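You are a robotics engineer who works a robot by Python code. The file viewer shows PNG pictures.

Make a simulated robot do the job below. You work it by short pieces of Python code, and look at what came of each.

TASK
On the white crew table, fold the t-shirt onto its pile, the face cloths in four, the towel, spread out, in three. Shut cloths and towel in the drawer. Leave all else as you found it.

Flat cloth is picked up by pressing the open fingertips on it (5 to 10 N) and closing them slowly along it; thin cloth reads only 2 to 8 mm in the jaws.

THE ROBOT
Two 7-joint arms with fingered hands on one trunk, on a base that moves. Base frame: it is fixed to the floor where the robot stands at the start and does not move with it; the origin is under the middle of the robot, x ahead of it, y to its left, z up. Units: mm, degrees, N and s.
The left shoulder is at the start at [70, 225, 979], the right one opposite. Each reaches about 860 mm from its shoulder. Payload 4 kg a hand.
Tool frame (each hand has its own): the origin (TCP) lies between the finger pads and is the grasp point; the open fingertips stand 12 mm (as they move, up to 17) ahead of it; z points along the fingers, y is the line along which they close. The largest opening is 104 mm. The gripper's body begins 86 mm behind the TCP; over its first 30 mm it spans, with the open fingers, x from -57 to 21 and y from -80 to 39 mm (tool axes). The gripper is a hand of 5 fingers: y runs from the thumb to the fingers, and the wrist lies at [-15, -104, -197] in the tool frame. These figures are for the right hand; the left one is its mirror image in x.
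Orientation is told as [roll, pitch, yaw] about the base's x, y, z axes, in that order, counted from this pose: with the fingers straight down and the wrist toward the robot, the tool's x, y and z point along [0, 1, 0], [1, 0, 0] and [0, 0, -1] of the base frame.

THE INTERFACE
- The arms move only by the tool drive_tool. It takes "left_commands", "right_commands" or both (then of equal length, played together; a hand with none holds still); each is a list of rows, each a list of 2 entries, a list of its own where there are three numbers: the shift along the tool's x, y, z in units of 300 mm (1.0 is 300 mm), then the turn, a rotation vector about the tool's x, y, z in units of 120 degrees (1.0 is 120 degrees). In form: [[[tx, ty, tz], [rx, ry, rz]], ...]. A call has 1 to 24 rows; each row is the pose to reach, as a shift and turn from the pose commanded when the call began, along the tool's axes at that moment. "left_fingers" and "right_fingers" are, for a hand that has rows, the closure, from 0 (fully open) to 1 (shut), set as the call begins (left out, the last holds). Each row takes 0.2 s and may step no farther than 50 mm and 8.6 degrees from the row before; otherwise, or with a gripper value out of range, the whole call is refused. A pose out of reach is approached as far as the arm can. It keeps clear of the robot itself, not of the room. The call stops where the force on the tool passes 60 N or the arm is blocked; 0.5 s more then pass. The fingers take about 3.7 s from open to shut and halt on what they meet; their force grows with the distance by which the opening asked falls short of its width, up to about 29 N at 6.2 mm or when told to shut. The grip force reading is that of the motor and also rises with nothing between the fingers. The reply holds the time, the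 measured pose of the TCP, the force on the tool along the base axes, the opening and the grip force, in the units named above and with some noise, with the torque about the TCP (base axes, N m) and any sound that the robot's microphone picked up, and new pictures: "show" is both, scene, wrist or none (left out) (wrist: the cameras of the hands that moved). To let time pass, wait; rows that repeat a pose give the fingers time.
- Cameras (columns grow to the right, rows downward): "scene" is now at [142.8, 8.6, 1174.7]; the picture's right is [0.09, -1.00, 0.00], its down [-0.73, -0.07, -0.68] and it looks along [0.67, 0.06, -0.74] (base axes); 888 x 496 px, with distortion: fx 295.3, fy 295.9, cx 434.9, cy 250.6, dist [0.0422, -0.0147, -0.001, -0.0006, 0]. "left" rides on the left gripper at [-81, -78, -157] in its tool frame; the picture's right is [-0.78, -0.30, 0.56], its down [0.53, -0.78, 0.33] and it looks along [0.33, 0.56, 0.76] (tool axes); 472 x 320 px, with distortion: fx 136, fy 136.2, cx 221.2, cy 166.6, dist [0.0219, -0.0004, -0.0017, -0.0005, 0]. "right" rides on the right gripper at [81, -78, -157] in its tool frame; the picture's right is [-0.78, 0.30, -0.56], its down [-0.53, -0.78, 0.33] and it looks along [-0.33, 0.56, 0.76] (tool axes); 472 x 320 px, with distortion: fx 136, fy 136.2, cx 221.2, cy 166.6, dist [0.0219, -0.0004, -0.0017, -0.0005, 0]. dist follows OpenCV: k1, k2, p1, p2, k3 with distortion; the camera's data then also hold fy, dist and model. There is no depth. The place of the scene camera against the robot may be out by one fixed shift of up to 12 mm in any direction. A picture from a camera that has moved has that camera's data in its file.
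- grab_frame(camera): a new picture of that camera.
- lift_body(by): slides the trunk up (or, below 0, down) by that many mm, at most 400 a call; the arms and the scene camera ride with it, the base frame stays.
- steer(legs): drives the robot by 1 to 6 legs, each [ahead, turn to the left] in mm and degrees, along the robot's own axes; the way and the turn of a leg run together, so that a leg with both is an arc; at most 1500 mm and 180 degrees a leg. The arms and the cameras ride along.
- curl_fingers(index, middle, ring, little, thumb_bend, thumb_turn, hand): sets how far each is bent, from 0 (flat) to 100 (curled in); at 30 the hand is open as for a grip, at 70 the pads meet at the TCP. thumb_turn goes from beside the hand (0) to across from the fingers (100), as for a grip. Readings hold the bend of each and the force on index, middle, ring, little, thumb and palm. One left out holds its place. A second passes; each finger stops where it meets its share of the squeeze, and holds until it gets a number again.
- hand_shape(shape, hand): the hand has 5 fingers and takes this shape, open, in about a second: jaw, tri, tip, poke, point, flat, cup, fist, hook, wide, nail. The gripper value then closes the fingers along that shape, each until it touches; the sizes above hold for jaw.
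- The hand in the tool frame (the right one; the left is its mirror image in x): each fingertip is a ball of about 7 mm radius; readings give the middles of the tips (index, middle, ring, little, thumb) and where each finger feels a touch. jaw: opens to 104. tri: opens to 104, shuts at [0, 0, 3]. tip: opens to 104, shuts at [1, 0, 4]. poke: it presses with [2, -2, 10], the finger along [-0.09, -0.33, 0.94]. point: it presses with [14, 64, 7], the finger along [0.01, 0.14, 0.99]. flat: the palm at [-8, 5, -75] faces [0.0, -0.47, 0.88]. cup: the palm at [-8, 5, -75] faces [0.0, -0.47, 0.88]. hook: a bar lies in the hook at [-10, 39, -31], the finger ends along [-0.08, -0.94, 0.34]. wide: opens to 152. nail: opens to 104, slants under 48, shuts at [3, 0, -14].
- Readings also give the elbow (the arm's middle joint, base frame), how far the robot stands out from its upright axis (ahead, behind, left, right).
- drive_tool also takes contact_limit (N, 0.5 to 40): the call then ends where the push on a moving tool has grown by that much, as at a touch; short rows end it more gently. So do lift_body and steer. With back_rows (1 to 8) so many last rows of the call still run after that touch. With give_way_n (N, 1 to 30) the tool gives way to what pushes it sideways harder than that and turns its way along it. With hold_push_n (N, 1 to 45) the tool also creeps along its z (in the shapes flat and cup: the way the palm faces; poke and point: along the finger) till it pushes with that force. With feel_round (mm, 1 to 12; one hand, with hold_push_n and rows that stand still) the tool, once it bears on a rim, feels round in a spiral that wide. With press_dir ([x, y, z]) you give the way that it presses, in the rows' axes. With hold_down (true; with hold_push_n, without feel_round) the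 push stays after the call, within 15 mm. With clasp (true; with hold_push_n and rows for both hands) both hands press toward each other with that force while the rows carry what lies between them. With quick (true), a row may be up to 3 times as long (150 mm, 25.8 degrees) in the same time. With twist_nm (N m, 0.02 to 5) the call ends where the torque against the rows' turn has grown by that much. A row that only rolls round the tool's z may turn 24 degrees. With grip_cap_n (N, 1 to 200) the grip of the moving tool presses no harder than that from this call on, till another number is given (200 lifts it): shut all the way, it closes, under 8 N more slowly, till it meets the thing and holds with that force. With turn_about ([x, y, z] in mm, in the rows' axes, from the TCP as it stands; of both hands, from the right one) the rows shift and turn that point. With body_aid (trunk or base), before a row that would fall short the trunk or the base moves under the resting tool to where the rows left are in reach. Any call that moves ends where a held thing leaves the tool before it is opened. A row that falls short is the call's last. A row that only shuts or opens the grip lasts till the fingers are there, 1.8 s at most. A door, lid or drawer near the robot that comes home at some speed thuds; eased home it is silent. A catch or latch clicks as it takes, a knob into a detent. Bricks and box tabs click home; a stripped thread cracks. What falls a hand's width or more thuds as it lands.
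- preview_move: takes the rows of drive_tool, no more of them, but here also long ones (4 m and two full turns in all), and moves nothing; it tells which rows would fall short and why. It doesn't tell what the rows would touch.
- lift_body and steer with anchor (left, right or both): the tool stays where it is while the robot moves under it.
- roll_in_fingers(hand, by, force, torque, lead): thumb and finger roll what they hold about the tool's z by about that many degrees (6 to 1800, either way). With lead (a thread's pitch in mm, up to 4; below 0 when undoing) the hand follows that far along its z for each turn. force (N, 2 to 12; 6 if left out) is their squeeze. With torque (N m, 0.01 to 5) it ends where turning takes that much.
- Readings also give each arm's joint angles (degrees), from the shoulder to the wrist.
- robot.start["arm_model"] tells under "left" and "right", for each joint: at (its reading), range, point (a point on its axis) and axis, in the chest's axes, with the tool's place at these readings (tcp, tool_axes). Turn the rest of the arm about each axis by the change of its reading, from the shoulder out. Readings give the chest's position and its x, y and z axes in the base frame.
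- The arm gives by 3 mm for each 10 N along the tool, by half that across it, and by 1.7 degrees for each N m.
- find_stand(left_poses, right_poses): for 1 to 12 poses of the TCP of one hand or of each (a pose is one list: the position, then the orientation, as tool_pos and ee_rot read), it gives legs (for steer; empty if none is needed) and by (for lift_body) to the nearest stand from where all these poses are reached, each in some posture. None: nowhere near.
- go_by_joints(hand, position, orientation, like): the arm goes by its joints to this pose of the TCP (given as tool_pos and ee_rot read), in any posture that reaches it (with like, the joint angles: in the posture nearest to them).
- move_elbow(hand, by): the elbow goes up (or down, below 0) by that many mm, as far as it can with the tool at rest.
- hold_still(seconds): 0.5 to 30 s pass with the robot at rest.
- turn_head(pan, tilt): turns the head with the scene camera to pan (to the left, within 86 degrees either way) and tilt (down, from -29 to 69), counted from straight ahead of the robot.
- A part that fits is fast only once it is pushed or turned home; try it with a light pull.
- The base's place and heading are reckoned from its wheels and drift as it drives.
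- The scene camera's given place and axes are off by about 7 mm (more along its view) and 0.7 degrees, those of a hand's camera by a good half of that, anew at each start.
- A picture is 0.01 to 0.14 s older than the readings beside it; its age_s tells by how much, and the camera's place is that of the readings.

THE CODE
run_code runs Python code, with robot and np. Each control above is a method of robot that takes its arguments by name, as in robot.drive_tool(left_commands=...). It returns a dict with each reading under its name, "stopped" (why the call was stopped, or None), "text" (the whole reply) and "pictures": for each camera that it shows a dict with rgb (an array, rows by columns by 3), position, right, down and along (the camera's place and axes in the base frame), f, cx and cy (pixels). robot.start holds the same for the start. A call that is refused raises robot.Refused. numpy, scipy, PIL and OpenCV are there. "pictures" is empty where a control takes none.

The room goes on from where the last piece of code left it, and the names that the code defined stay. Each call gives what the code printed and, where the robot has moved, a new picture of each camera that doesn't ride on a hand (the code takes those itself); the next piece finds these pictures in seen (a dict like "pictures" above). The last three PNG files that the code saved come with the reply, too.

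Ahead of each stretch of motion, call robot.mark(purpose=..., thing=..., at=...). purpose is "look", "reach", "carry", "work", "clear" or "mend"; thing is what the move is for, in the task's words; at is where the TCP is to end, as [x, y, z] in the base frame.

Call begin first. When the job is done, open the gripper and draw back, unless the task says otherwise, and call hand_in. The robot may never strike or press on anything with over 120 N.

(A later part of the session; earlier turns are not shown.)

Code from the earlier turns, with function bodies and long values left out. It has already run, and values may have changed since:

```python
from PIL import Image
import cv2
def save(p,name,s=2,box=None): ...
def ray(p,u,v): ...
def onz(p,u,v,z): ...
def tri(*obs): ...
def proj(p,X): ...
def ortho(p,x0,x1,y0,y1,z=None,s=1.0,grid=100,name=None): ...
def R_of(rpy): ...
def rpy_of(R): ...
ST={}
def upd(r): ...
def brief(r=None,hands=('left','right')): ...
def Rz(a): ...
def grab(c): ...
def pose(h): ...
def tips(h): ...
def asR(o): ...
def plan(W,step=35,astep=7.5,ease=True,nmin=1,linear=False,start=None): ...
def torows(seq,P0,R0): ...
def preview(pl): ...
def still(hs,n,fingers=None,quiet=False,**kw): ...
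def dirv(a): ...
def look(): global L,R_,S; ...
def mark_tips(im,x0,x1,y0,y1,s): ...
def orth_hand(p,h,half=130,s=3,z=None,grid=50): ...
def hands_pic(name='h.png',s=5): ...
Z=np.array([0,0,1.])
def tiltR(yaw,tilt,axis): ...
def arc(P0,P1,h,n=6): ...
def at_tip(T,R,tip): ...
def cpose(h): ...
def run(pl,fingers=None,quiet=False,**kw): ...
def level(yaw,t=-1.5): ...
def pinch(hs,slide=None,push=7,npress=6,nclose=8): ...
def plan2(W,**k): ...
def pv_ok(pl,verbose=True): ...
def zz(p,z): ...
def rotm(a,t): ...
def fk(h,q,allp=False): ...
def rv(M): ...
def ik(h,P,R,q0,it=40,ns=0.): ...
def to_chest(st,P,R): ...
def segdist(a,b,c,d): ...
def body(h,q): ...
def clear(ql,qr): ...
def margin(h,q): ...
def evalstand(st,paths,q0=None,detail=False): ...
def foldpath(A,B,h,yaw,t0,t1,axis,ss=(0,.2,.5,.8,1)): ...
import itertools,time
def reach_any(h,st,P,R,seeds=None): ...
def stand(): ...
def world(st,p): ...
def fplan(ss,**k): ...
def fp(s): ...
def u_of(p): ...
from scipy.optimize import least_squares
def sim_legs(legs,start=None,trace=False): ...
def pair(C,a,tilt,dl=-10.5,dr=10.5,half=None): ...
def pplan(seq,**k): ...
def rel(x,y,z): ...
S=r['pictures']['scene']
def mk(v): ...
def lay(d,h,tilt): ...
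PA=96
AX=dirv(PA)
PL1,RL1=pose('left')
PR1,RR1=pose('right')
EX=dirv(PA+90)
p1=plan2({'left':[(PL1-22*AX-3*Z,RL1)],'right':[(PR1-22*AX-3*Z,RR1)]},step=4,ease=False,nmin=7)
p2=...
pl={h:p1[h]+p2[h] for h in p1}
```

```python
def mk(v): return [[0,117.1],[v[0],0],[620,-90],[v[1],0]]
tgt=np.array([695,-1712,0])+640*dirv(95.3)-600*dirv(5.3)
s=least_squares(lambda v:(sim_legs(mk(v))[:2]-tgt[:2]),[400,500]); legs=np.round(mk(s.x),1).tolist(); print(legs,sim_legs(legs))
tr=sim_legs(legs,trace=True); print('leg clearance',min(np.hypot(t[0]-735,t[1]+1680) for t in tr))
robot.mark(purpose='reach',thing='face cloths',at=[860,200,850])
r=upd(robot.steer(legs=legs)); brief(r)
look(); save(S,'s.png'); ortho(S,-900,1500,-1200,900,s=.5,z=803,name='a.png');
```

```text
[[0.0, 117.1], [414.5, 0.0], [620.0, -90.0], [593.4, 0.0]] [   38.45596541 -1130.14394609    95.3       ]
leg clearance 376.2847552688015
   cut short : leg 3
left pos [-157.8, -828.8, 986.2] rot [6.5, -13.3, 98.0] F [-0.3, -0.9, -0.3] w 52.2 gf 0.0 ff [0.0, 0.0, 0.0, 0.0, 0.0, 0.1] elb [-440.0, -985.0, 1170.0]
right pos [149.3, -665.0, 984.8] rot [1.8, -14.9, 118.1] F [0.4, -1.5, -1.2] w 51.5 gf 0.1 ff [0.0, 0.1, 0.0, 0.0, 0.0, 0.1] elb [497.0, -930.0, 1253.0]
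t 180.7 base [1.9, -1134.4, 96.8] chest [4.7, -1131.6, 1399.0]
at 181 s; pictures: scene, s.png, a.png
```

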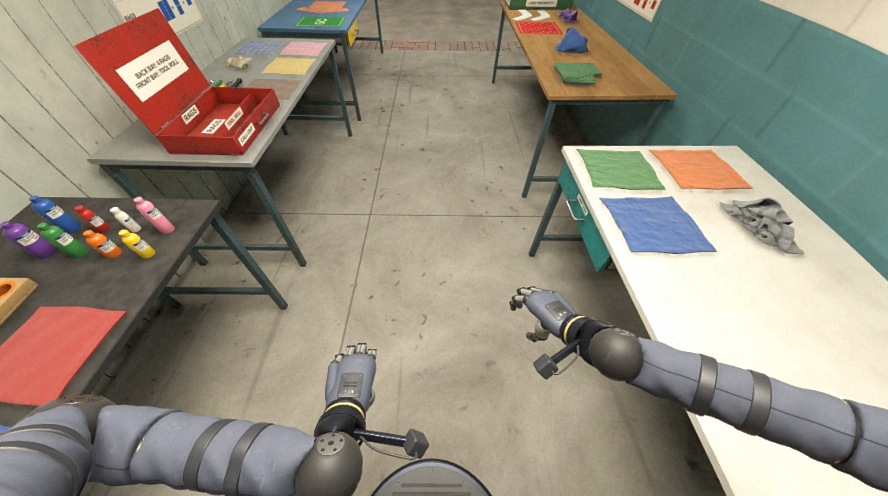

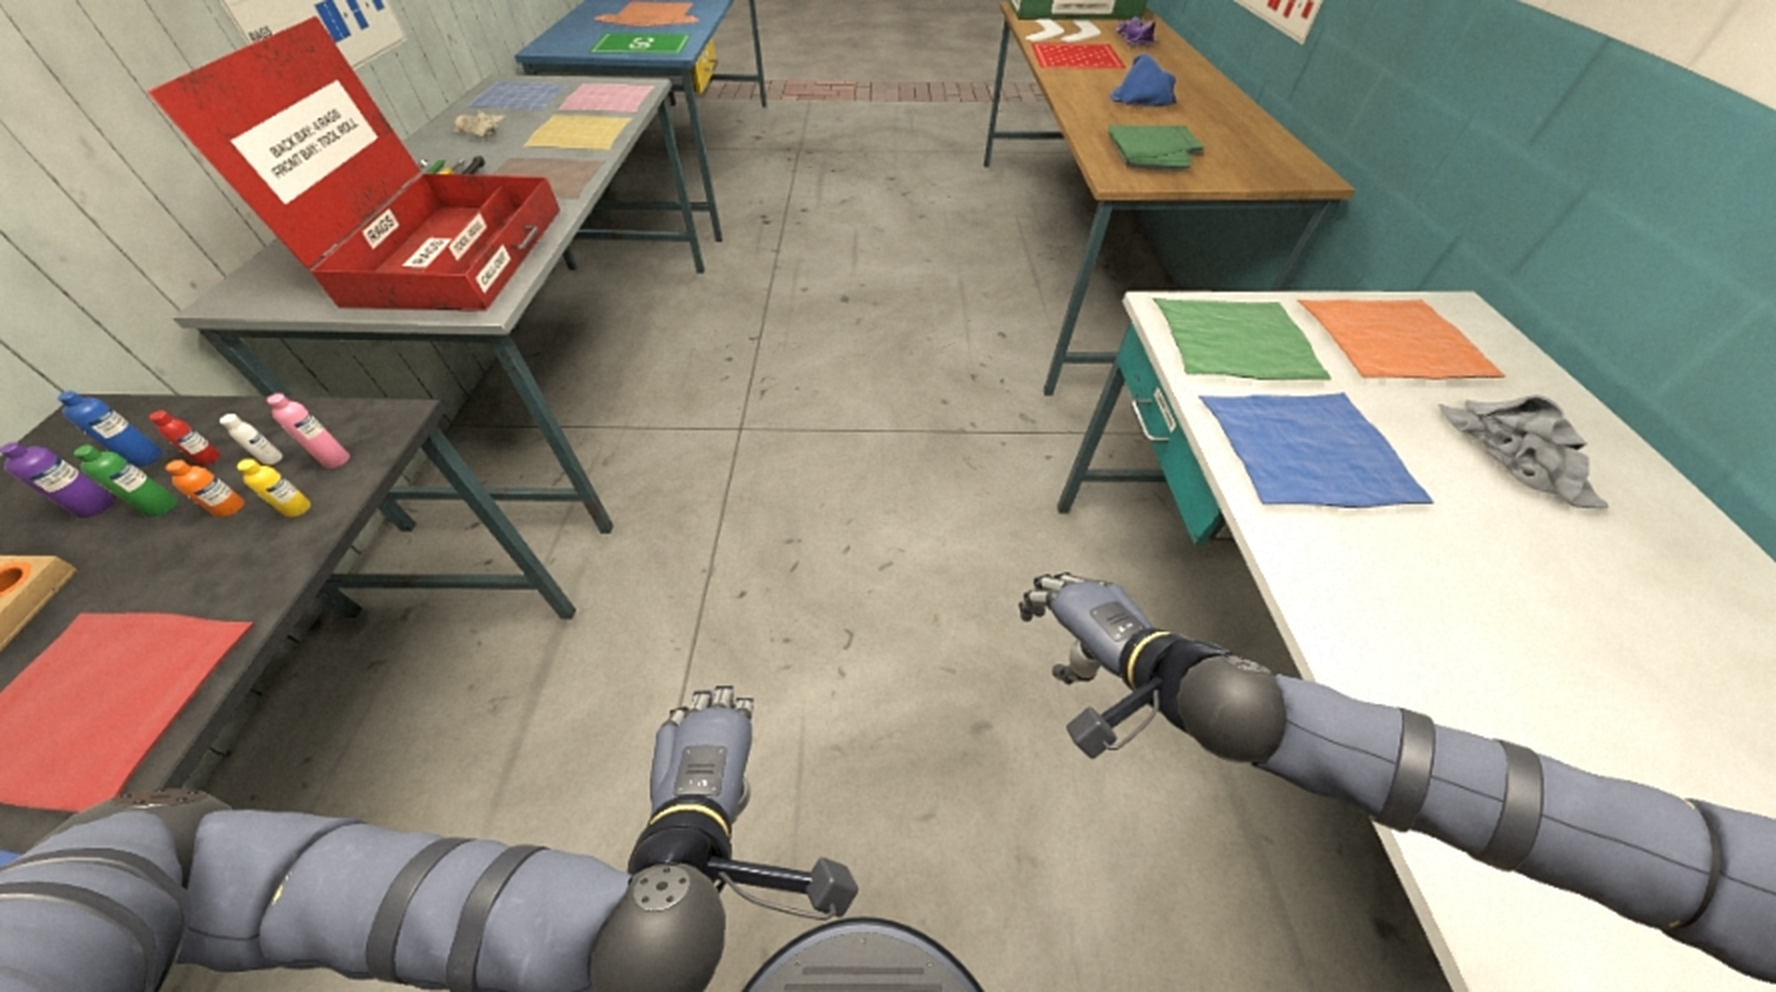

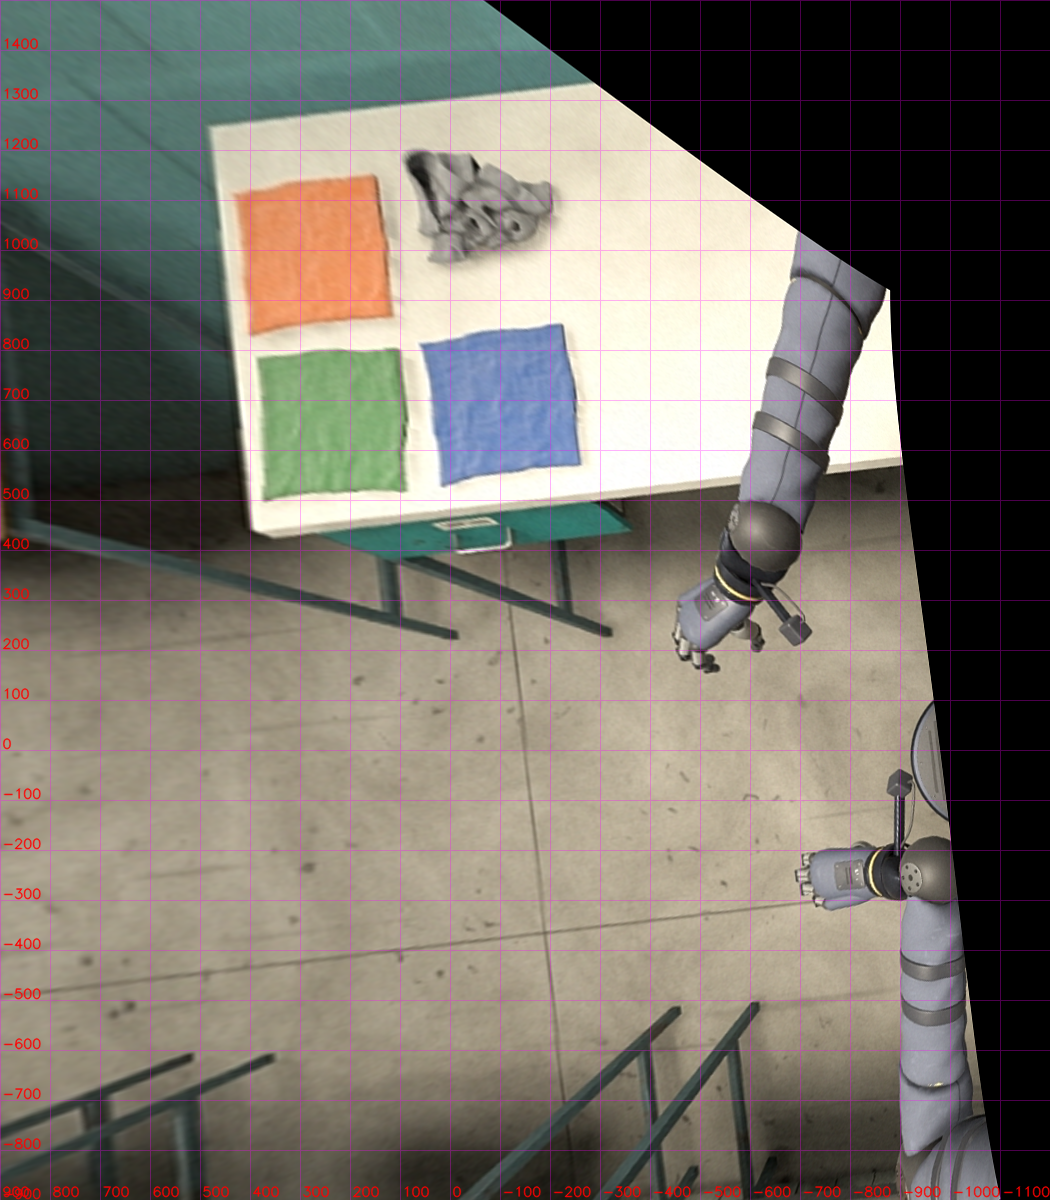

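```python
TF={'O':np.array([440,400,0.]),'a':6.45}
def T(u,v,z=0.): return TF['O']+u*dirv(TF['a'])+v*dirv(TF['a']+90)+Z*z
def uv(p): d=np.array([p[0],p[1],0])-TF['O']; return np.array([d@dirv(TF['a']),d@dirv(TF['a']+90)])
def TR(yaw,tilt=0,ax=90):
    return tiltR(TF['a']+yaw,tilt,dirv(TF['a']+ax))
def HR(yaw,tilt=0): return R_of([0,tilt,TF['a']+yaw])
res=[]
for d,cz in itertools.product((300,330,360,390),(1200,1260,1320)):
    s_=(*T(-d,-357)[:2],TF['a'],cz); out=[]
    for vl,vr in((-68,-308),(-405,-645)):
        paths={'left':[(T(325,vl,815),HR(-5)),(T(200,vl,940),HR(-5,-15)),(T(75,vl,825),HR(-5,-30))],'right':[(T(325,vr,815),HR(5)),(T(200,vr,940),HR(5,-15)),(T(75,vr,825),HR(5,-30))]}
        out.append(evalstand(s_,paths,detail=True)[:2])
    out.append(evalstand(s_,{'left':[(T(128,-325,815),HR(-90)),(T(128,-190,930),HR(-90,-15)),(T(128,-60,830),HR(-90,-30))]},detail=True)[:2])
    out.append(evalstand(s_,{'left':[(T(415,-60,815),HR(-5))],'right':[(T(415,-290,815),HR(5))]},detail=True)[:2])
    print(d,cz,out)
```

```text
300 1200 [(12, 27), (12, 27), (29, 99), (7, 26)]
300 1260 [(20, 15), (19, 14), (30, 99), (None, ('right', 0, 20))]
300 1320 [(17, 6), (17, 6), (31, 99), (None, ('right', 0, 45))]
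330 1200 [(15, 36), (15, 36), (33, 99), (None, ('right', 0, 26))]
330 1260 [(17, 36), (18, 36), (33, 99), (None, ('right', 0, 45))]
330 1320 [(12, 25), (13, 25), (31, 99), (None, ('left', 0, 61))]
360 1200 [(17, 36), (17, 36), (31, 99), (None, ('right', 0, 51))]
360 1260 [(13, 36), (13, 36), (30, 99), (None, ('left', 0, 35))]
360 1320 [(None, ('right', 0, 9)), (None, ('left', 0, 9)), (26, 99), (None, ('left', 0, 79))]
390 1200 [(11, 36), (12, 36), (27, 99), (None, ('left', 0, 41))]
390 1260 [(None, ('right', 0, 7)), (None, ('left', 0, 6)), (25, 99), (None, ('left', 0, 73))]
390 1320 [(None, ('right', 0, 37)), (None, ('left', 0, 37)), (None, ('left', 2, 7)), (None, ('left', 0, 116))]
at 181 s; pictures: none, as the robot has not moved
```

```python
tgt=T(-305,-357); dh=TF['a']-ST['robot x, y, heading'][2]
def mk(v): return [[v[0],0],[v[1],dh]]
s=least_squares(lambda v:(sim_legs(mk(v))[:2]-tgt[:2]),[800,470]); legs=np.round(mk(s.x),1).tolist(); print(legs,sim_legs(legs))
r=upd(robot.steer(legs=legs)); brief(r)
look(); save(S,'s.png'); ortho(S,350,1350,-600,600,s=1.2,z=805,name='a.png');
```

```text
[[809.0, 0.0], [485.1, -90.4]] [177.15173399  10.87715587   6.4       ]
   cut short : leg 2
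left pos [479.6, 217.5, 986.5] rot [6.5, -13.3, 9.1] F [-0.9, 1.5, -1.4] w 52.2 gf 0.1 ff [0.0, 0.0, 0.0, 0.0, 0.0, 0.0] elb [318.0, 497.0, 1170.0]
right pos [649.4, -86.3, 985.6] rot [1.9, -14.9, 29.3] F [-1.2, 0.3, -1.0] w 51.5 gf 0.2 ff [0.1, 0.0, 0.1, 0.0, 0.0, 0.0] elb [392.0, -439.0, 1253.0]
t 188.7 base [180.8, 50.2, 8.3] chest [179.9, 48.5, 1399.0]
at 189 s; pictures: scene, s.png, a.png
```

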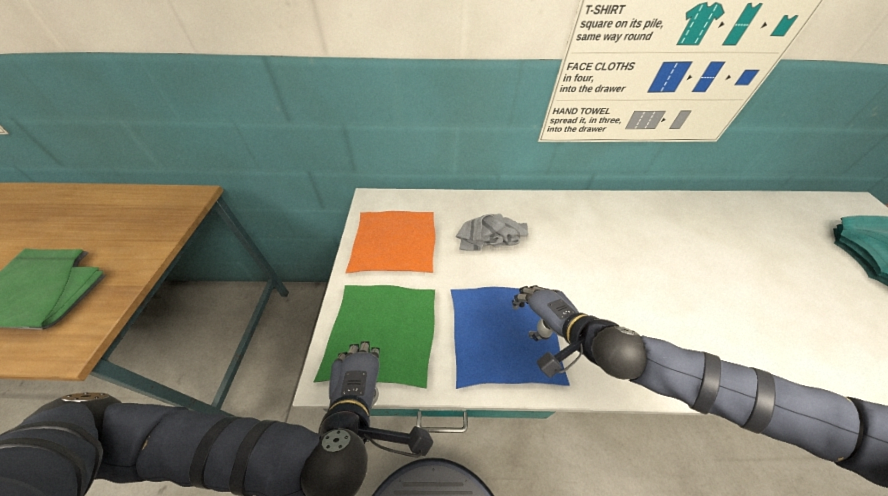

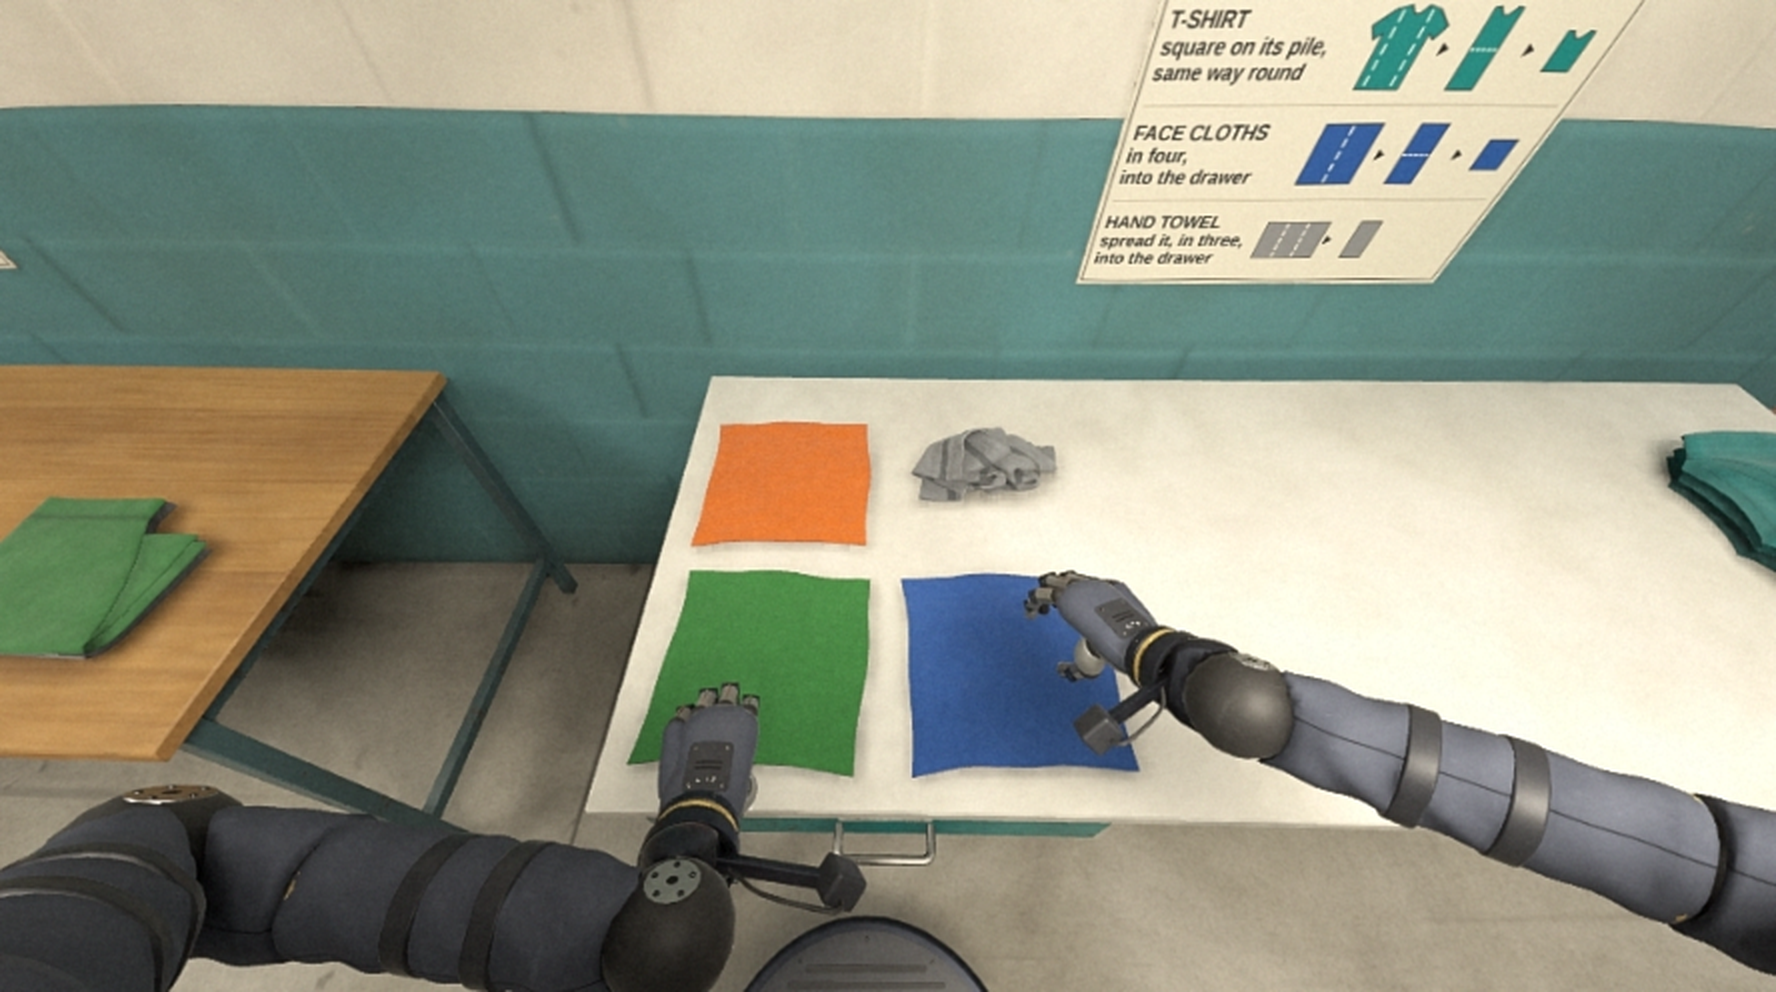

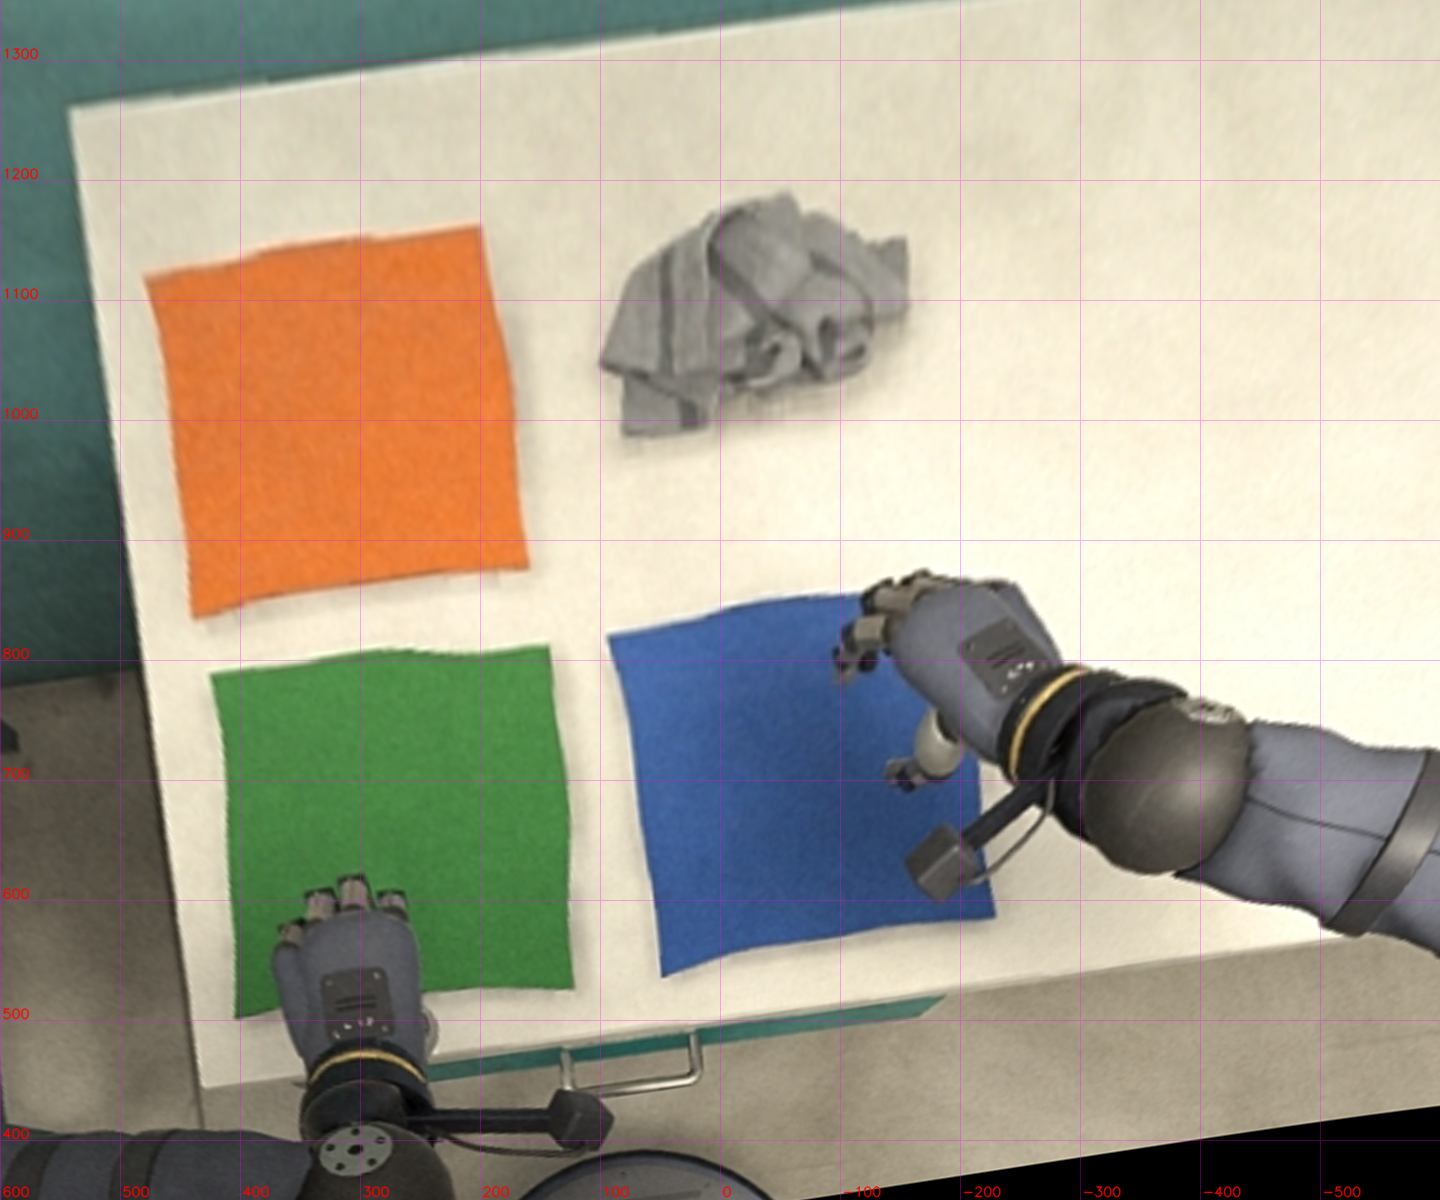

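```python
TF={'O':np.array([446,431,0.]),'a':7.5}
def orthoT(p,u0,u1,v0,v1,z=805,s=1.0,grid=50,name=None,tipsof=()):
    Q=Rz(-TF['a']); q=dict(p); q['position']=Q@(np.array(p['position'])-TF['O'])
    for k in('right','down','along'): q[k]=Q@np.array(p[k])
    im=ortho(q,u0,u1,v0,v1,z=z,s=s,grid=grid)
    for h in tipsof:
        for t in tips(h)[[0,1,2,4]]:
            a,b=uv(t); cv2.circle(im,(int((v1-b)*s),int((u1-a)*s)),int(7*s),(255,0,0),1,cv2.LINE_AA)
    if name: Image.fromarray(im).save(name)
    return im
def hoverpic(z=805,half=110,s=3.5,name='b.png',hs=('left','right')):
    ims=[]
    for h in hs:
        a,b=uv(pose(h)[0]); a=int(a);b=int(b)
        ims.append(orthoT(L if h=='left' else R_,a-half,a+half,b-half,b+half,z=z,s=s,grid=25,tipsof=(h,)))
    Image.fromarray(np.hstack(ims)).save(name)
def uvz(h): P=pose(h)[0]; return np.r_[uv(P),P[2]].round(1)
for c in ((788,423),(812,143),(526,122),(502,404)): print(uv(c).round())
robot.mark(purpose='reach',thing='face cloths',at=T(320,-83,845).round().tolist())
pl=plan2({'left':[(T(321,-82,1044),HR(-5,-1.5))],'right':[(T(311,-306,1044),HR(1,-1.5))]},step=42)
if pv_ok(pl):
    r=run(pl,fingers={'left':.68,'right':.68},quiet=True)
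    r=upd(robot.lift_body(by=-199)); brief(r)
    look(); hoverpic(); orthoT(S,-50,450,-750,50,s=1.8,name='a.png'); print(uvz('left'),uvz('right'))
```

```text
[338. -53.]
[ 325. -333.]
[  39. -317.]
[ 52. -34.]
left pos [774.5, 392.5, 846.8] rot [-0.2, -1.8, 2.5] F [-0.4, -0.2, -0.9] w 32.7 gf 0.0 ff [0.0, 0.1, 0.0, 0.0, 0.1, 0.0] elb [394.0, 543.0, 1104.0]
right pos [793.9, 169.0, 846.0] rot [-0.1, -1.6, 8.6] F [-0.1, -0.1, -1.0] w 29.9 gf 0.1 ff [0.0, 0.0, 0.0, 0.1, 0.1, 0.1] elb [553.0, -141.0, 1014.0]
t 194.1 base [180.8, 50.2, 8.3] chest [179.0, 48.9, 1200.6]
[320.7 -81.  846.8] [ 310.7 -305.2  846. ]
at 194 s; pictures: scene, b.png, a.png
```

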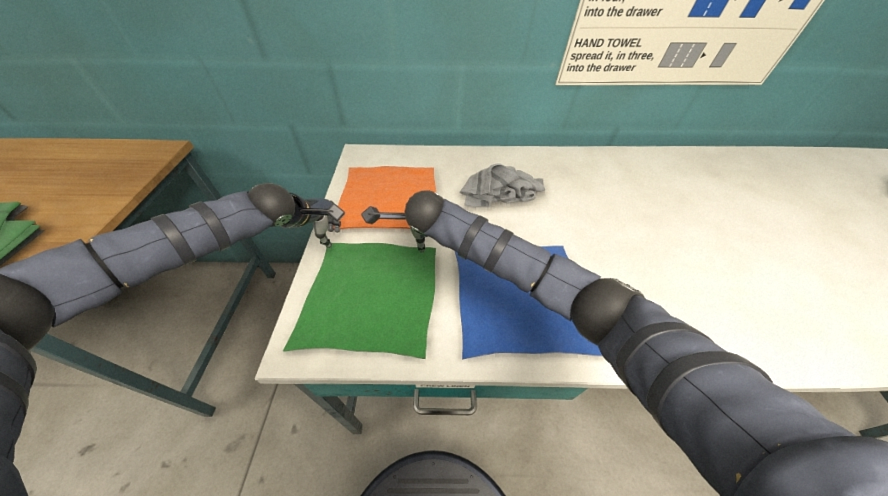

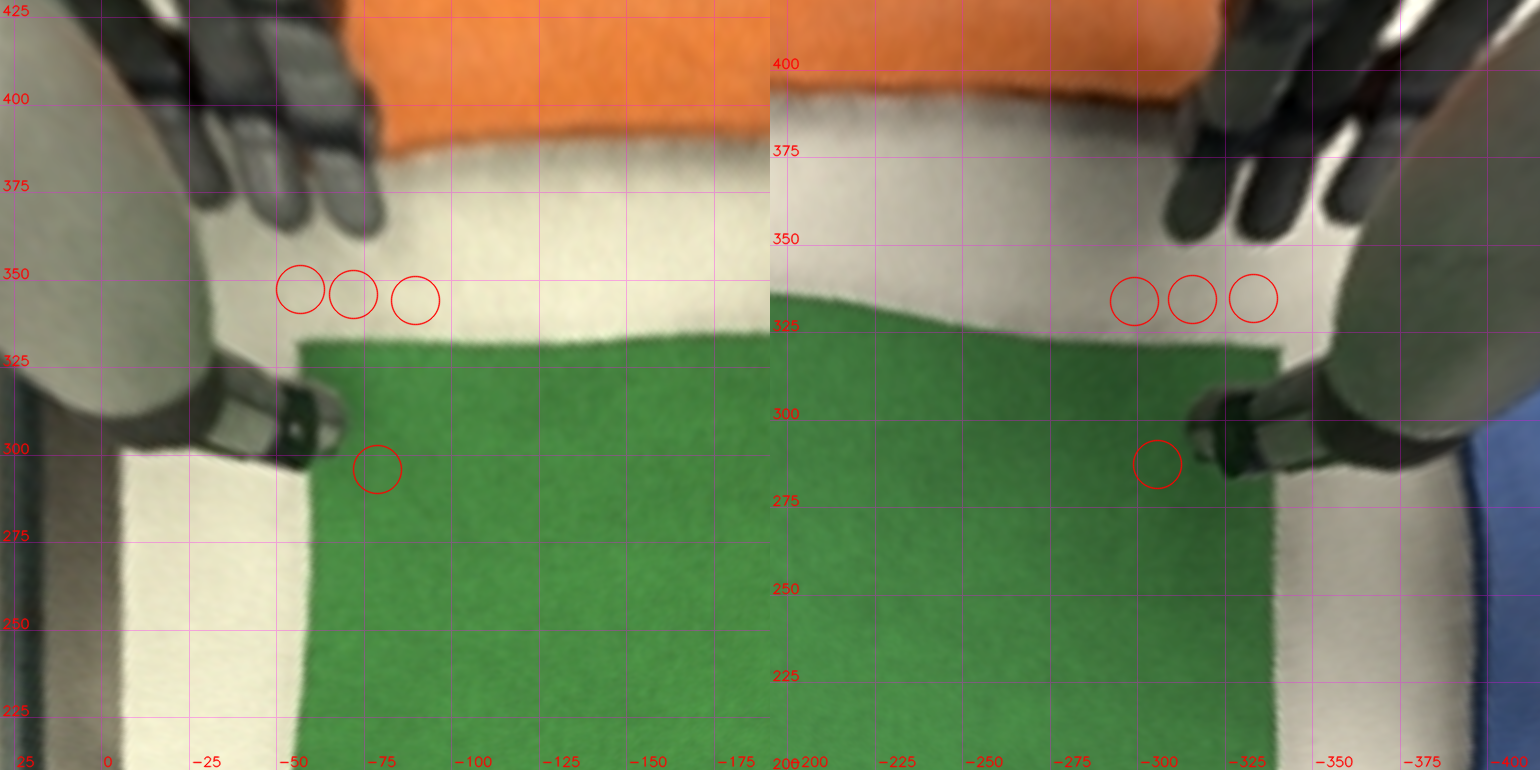

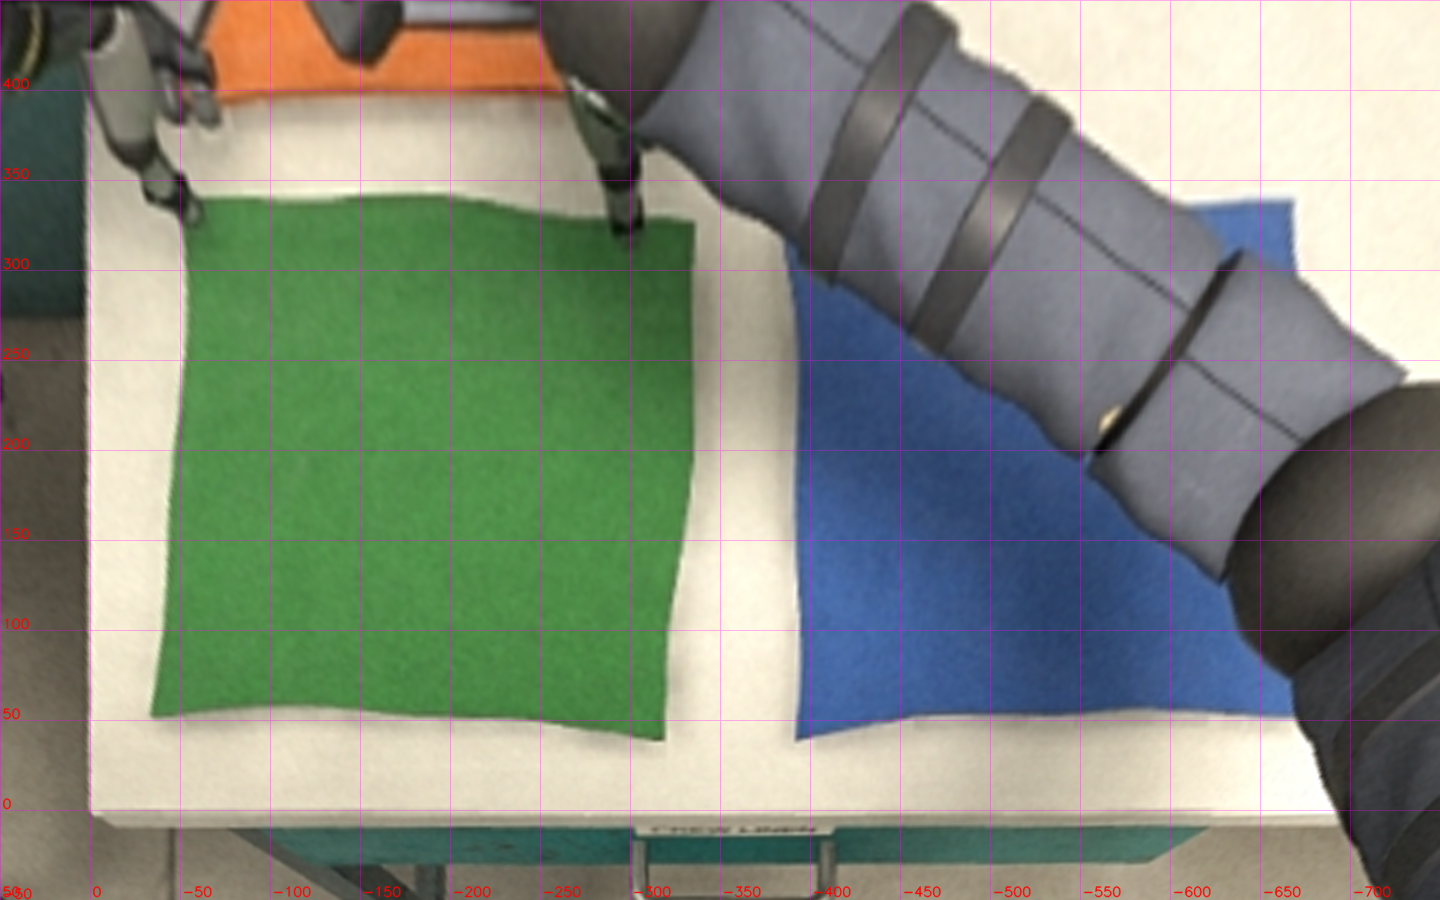

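```python
def fixS(p):
    q=dict(p); hd=ST['robot x, y, heading'][2]
    q['position']=np.array(p['position'])+1*dirv(hd)-4*dirv(hd+90)-7*Z
    return q
def look():
    global S,L,R_
    S=fixS(grab('scene'));L=grab('left');R_=grab('right')
pl=plan2({'left':[(T(318,-84,824),HR(-4,0))],'right':[(T(307,-312,824),HR(0,0))]},step=12)
r=run(pl,quiet=True)
r=pinch(['left','right'],slide={'left':-10,'right':-10},push=7)
print(tips('left').round(),tips('right').round())
look(); hands_pic(); orthoT(S,-50,450,-750,50,s=1.8,name='a.png');
```

```text
pressed {'left': ([772.0, 388.5, 813.6], [-1.3, 0.3, 7.4], 33.6), 'right': ([790.2, 161.5, 813.7], [0.3, 1.4, 6.2], 31.3)}
   left_mean force : [-1.76, -1.09, 6.91]
   right_mean force : [-0.38, 0.27, 5.75]
   left joints allow a turn about the tool's z of : [100.0, -130.0]
   right joints allow a turn about the tool's z of : [60.0, -110.0]
left pos [762.1, 387.6, 814.1] rot [0.0, -0.2, 3.5] F [-2.9, -1.4, 8.7] w 0.0 gf 29.3 ff [0.0, 0.1, 0.1, 0.0, 0.1, 0.0] elb [392.0, 538.0, 1089.0]
right pos [779.9, 161.2, 813.4] rot [0.2, -0.1, 7.4] F [0.7, 0.3, 3.4] w 0.0 gf 28.8 ff [0.0, 0.0, 0.1, 0.1, 0.0, 0.1] elb [541.0, -146.0, 998.0]
t 198.9 base [180.8, 50.2, 8.3] chest [177.5, 48.4, 1200.6]
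[[766. 381. 811.]
 [763. 401. 811.]
 [760. 416. 813.]
 [761. 431. 826.]
 [752. 387. 810.]] [[780. 167. 809.]
 [785. 152. 809.]
 [783. 133. 813.]
 [788. 120. 826.]
 [772. 159. 810.]]
at 199 s; pictures: scene, h.png, a.png
```

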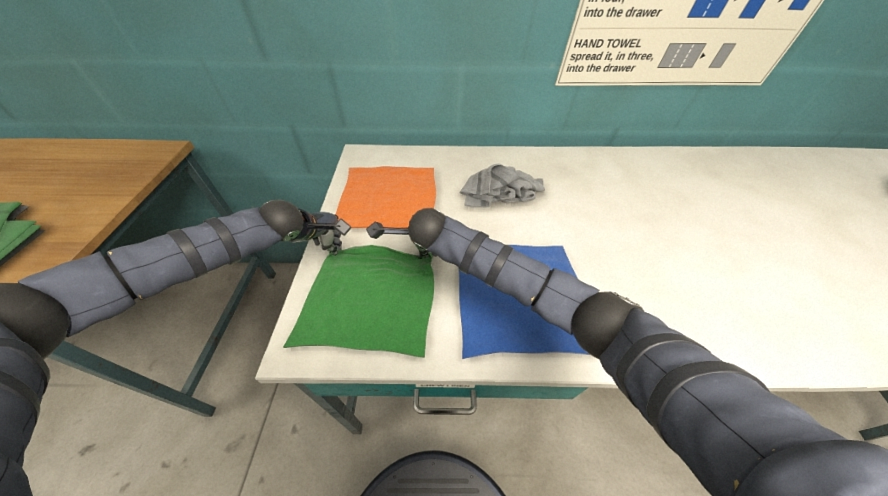

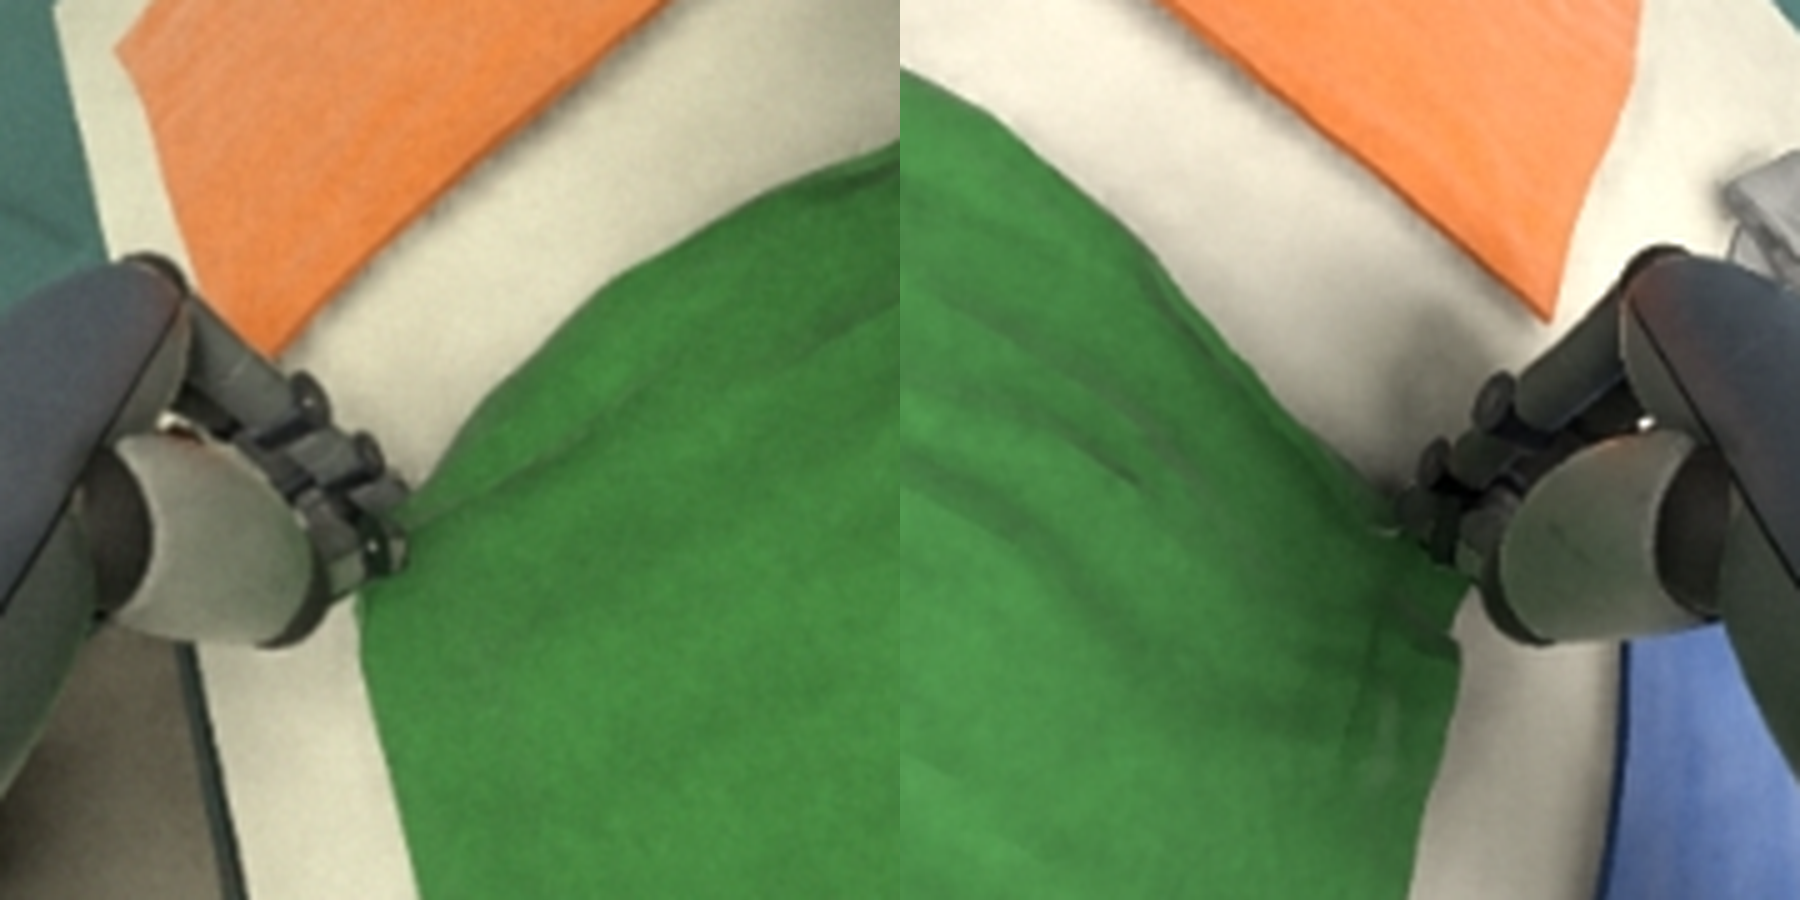

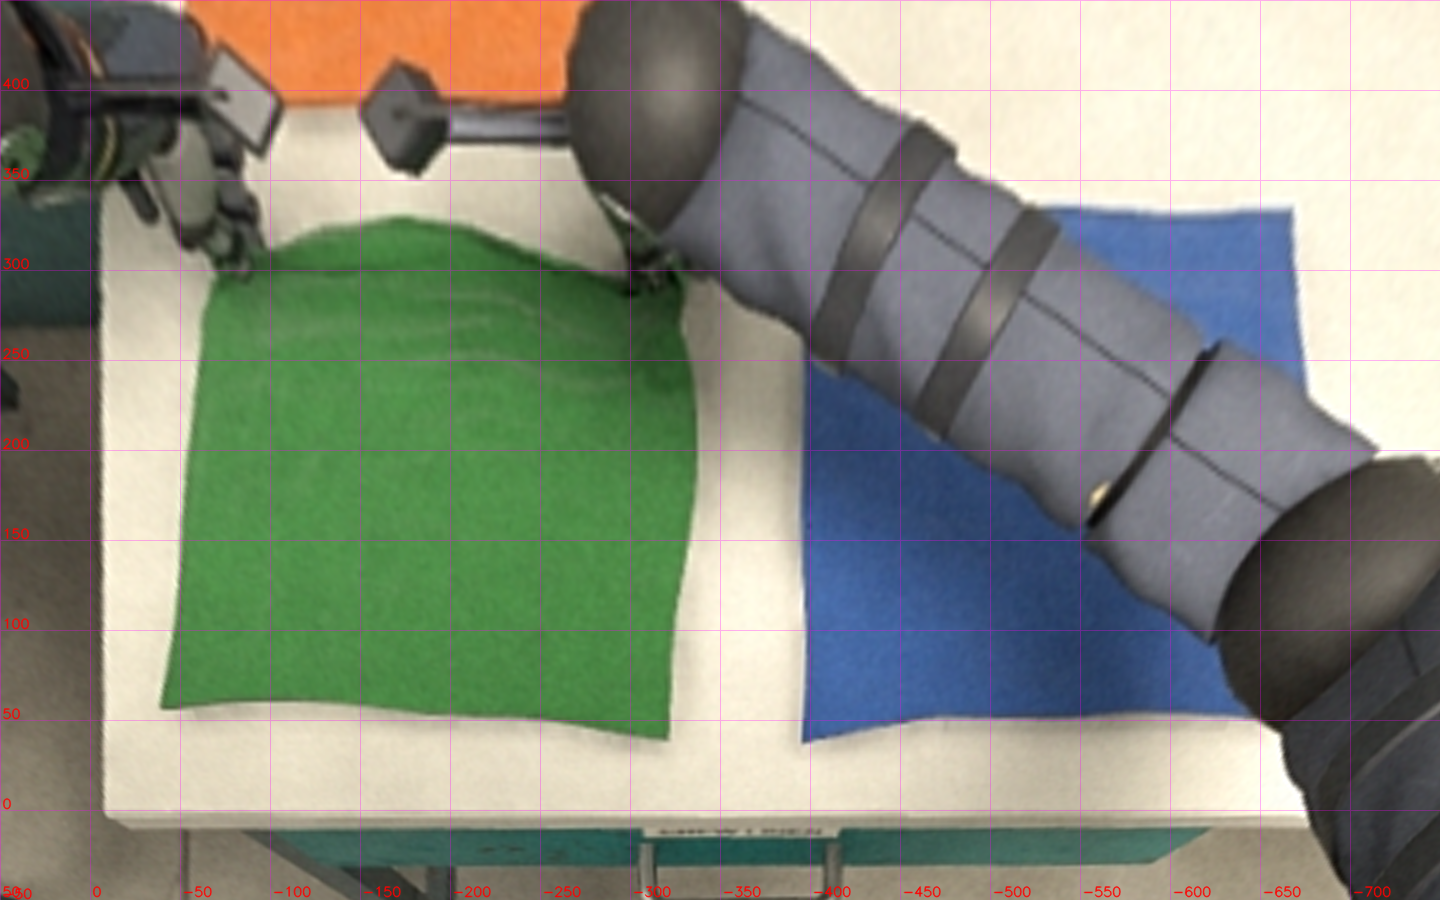

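```python
def foldplan(targets,h,tilts,yaws,n=6,step=24):
    W={}
    for hd in targets:
        P0,R0=pose(hd); a=arc(P0,targets[hd],h,n)
        W[hd]=[(p_,HR(yaws[hd],tilts[hd]*(i+1)/n)) for i,p_ in enumerate(a)]
    return plan2(W,step=step)
robot.mark(purpose='work',thing='face cloths',at=T(84,-67,828).round().tolist())
pl=foldplan({'left':T(84,-67,828),'right':T(68,-294,828)},100,{'left':-30,'right':-30},{'left':-5,'right':1})
if pv_ok(pl):
    r=run(pl); look(); hands_pic(); orthoT(S,-50,450,-750,50,z=808,s=1.8,name='a.png'); hoverpic(z=808)
```

```text
left joints allow a turn about the tool's z of : [290.0, -90.0]
   right joints allow a turn about the tool's z of : [50.0, -140.0]
left pos [537.7, 376.1, 830.1] rot [0.3, -29.7, 2.5] F [0.2, -0.5, -0.5] w 0.0 gf 29.1 ff [0.1, 0.1, 0.0, 0.0, 0.0, 0.0] elb [212.0, 603.0, 1120.0]
right pos [552.2, 147.5, 826.6] rot [0.0, -29.8, 8.4] F [-2.5, -0.6, -0.8] w 0.0 gf 29.1 ff [0.1, 0.1, 0.0, 0.0, 0.0, 0.0] elb [448.0, -194.0, 916.0]
t 202.8 base [180.8, 50.2, 8.3] chest [179.3, 49.1, 1199.8]
at 203 s; pictures: scene, h.png, a.png, b.png
```

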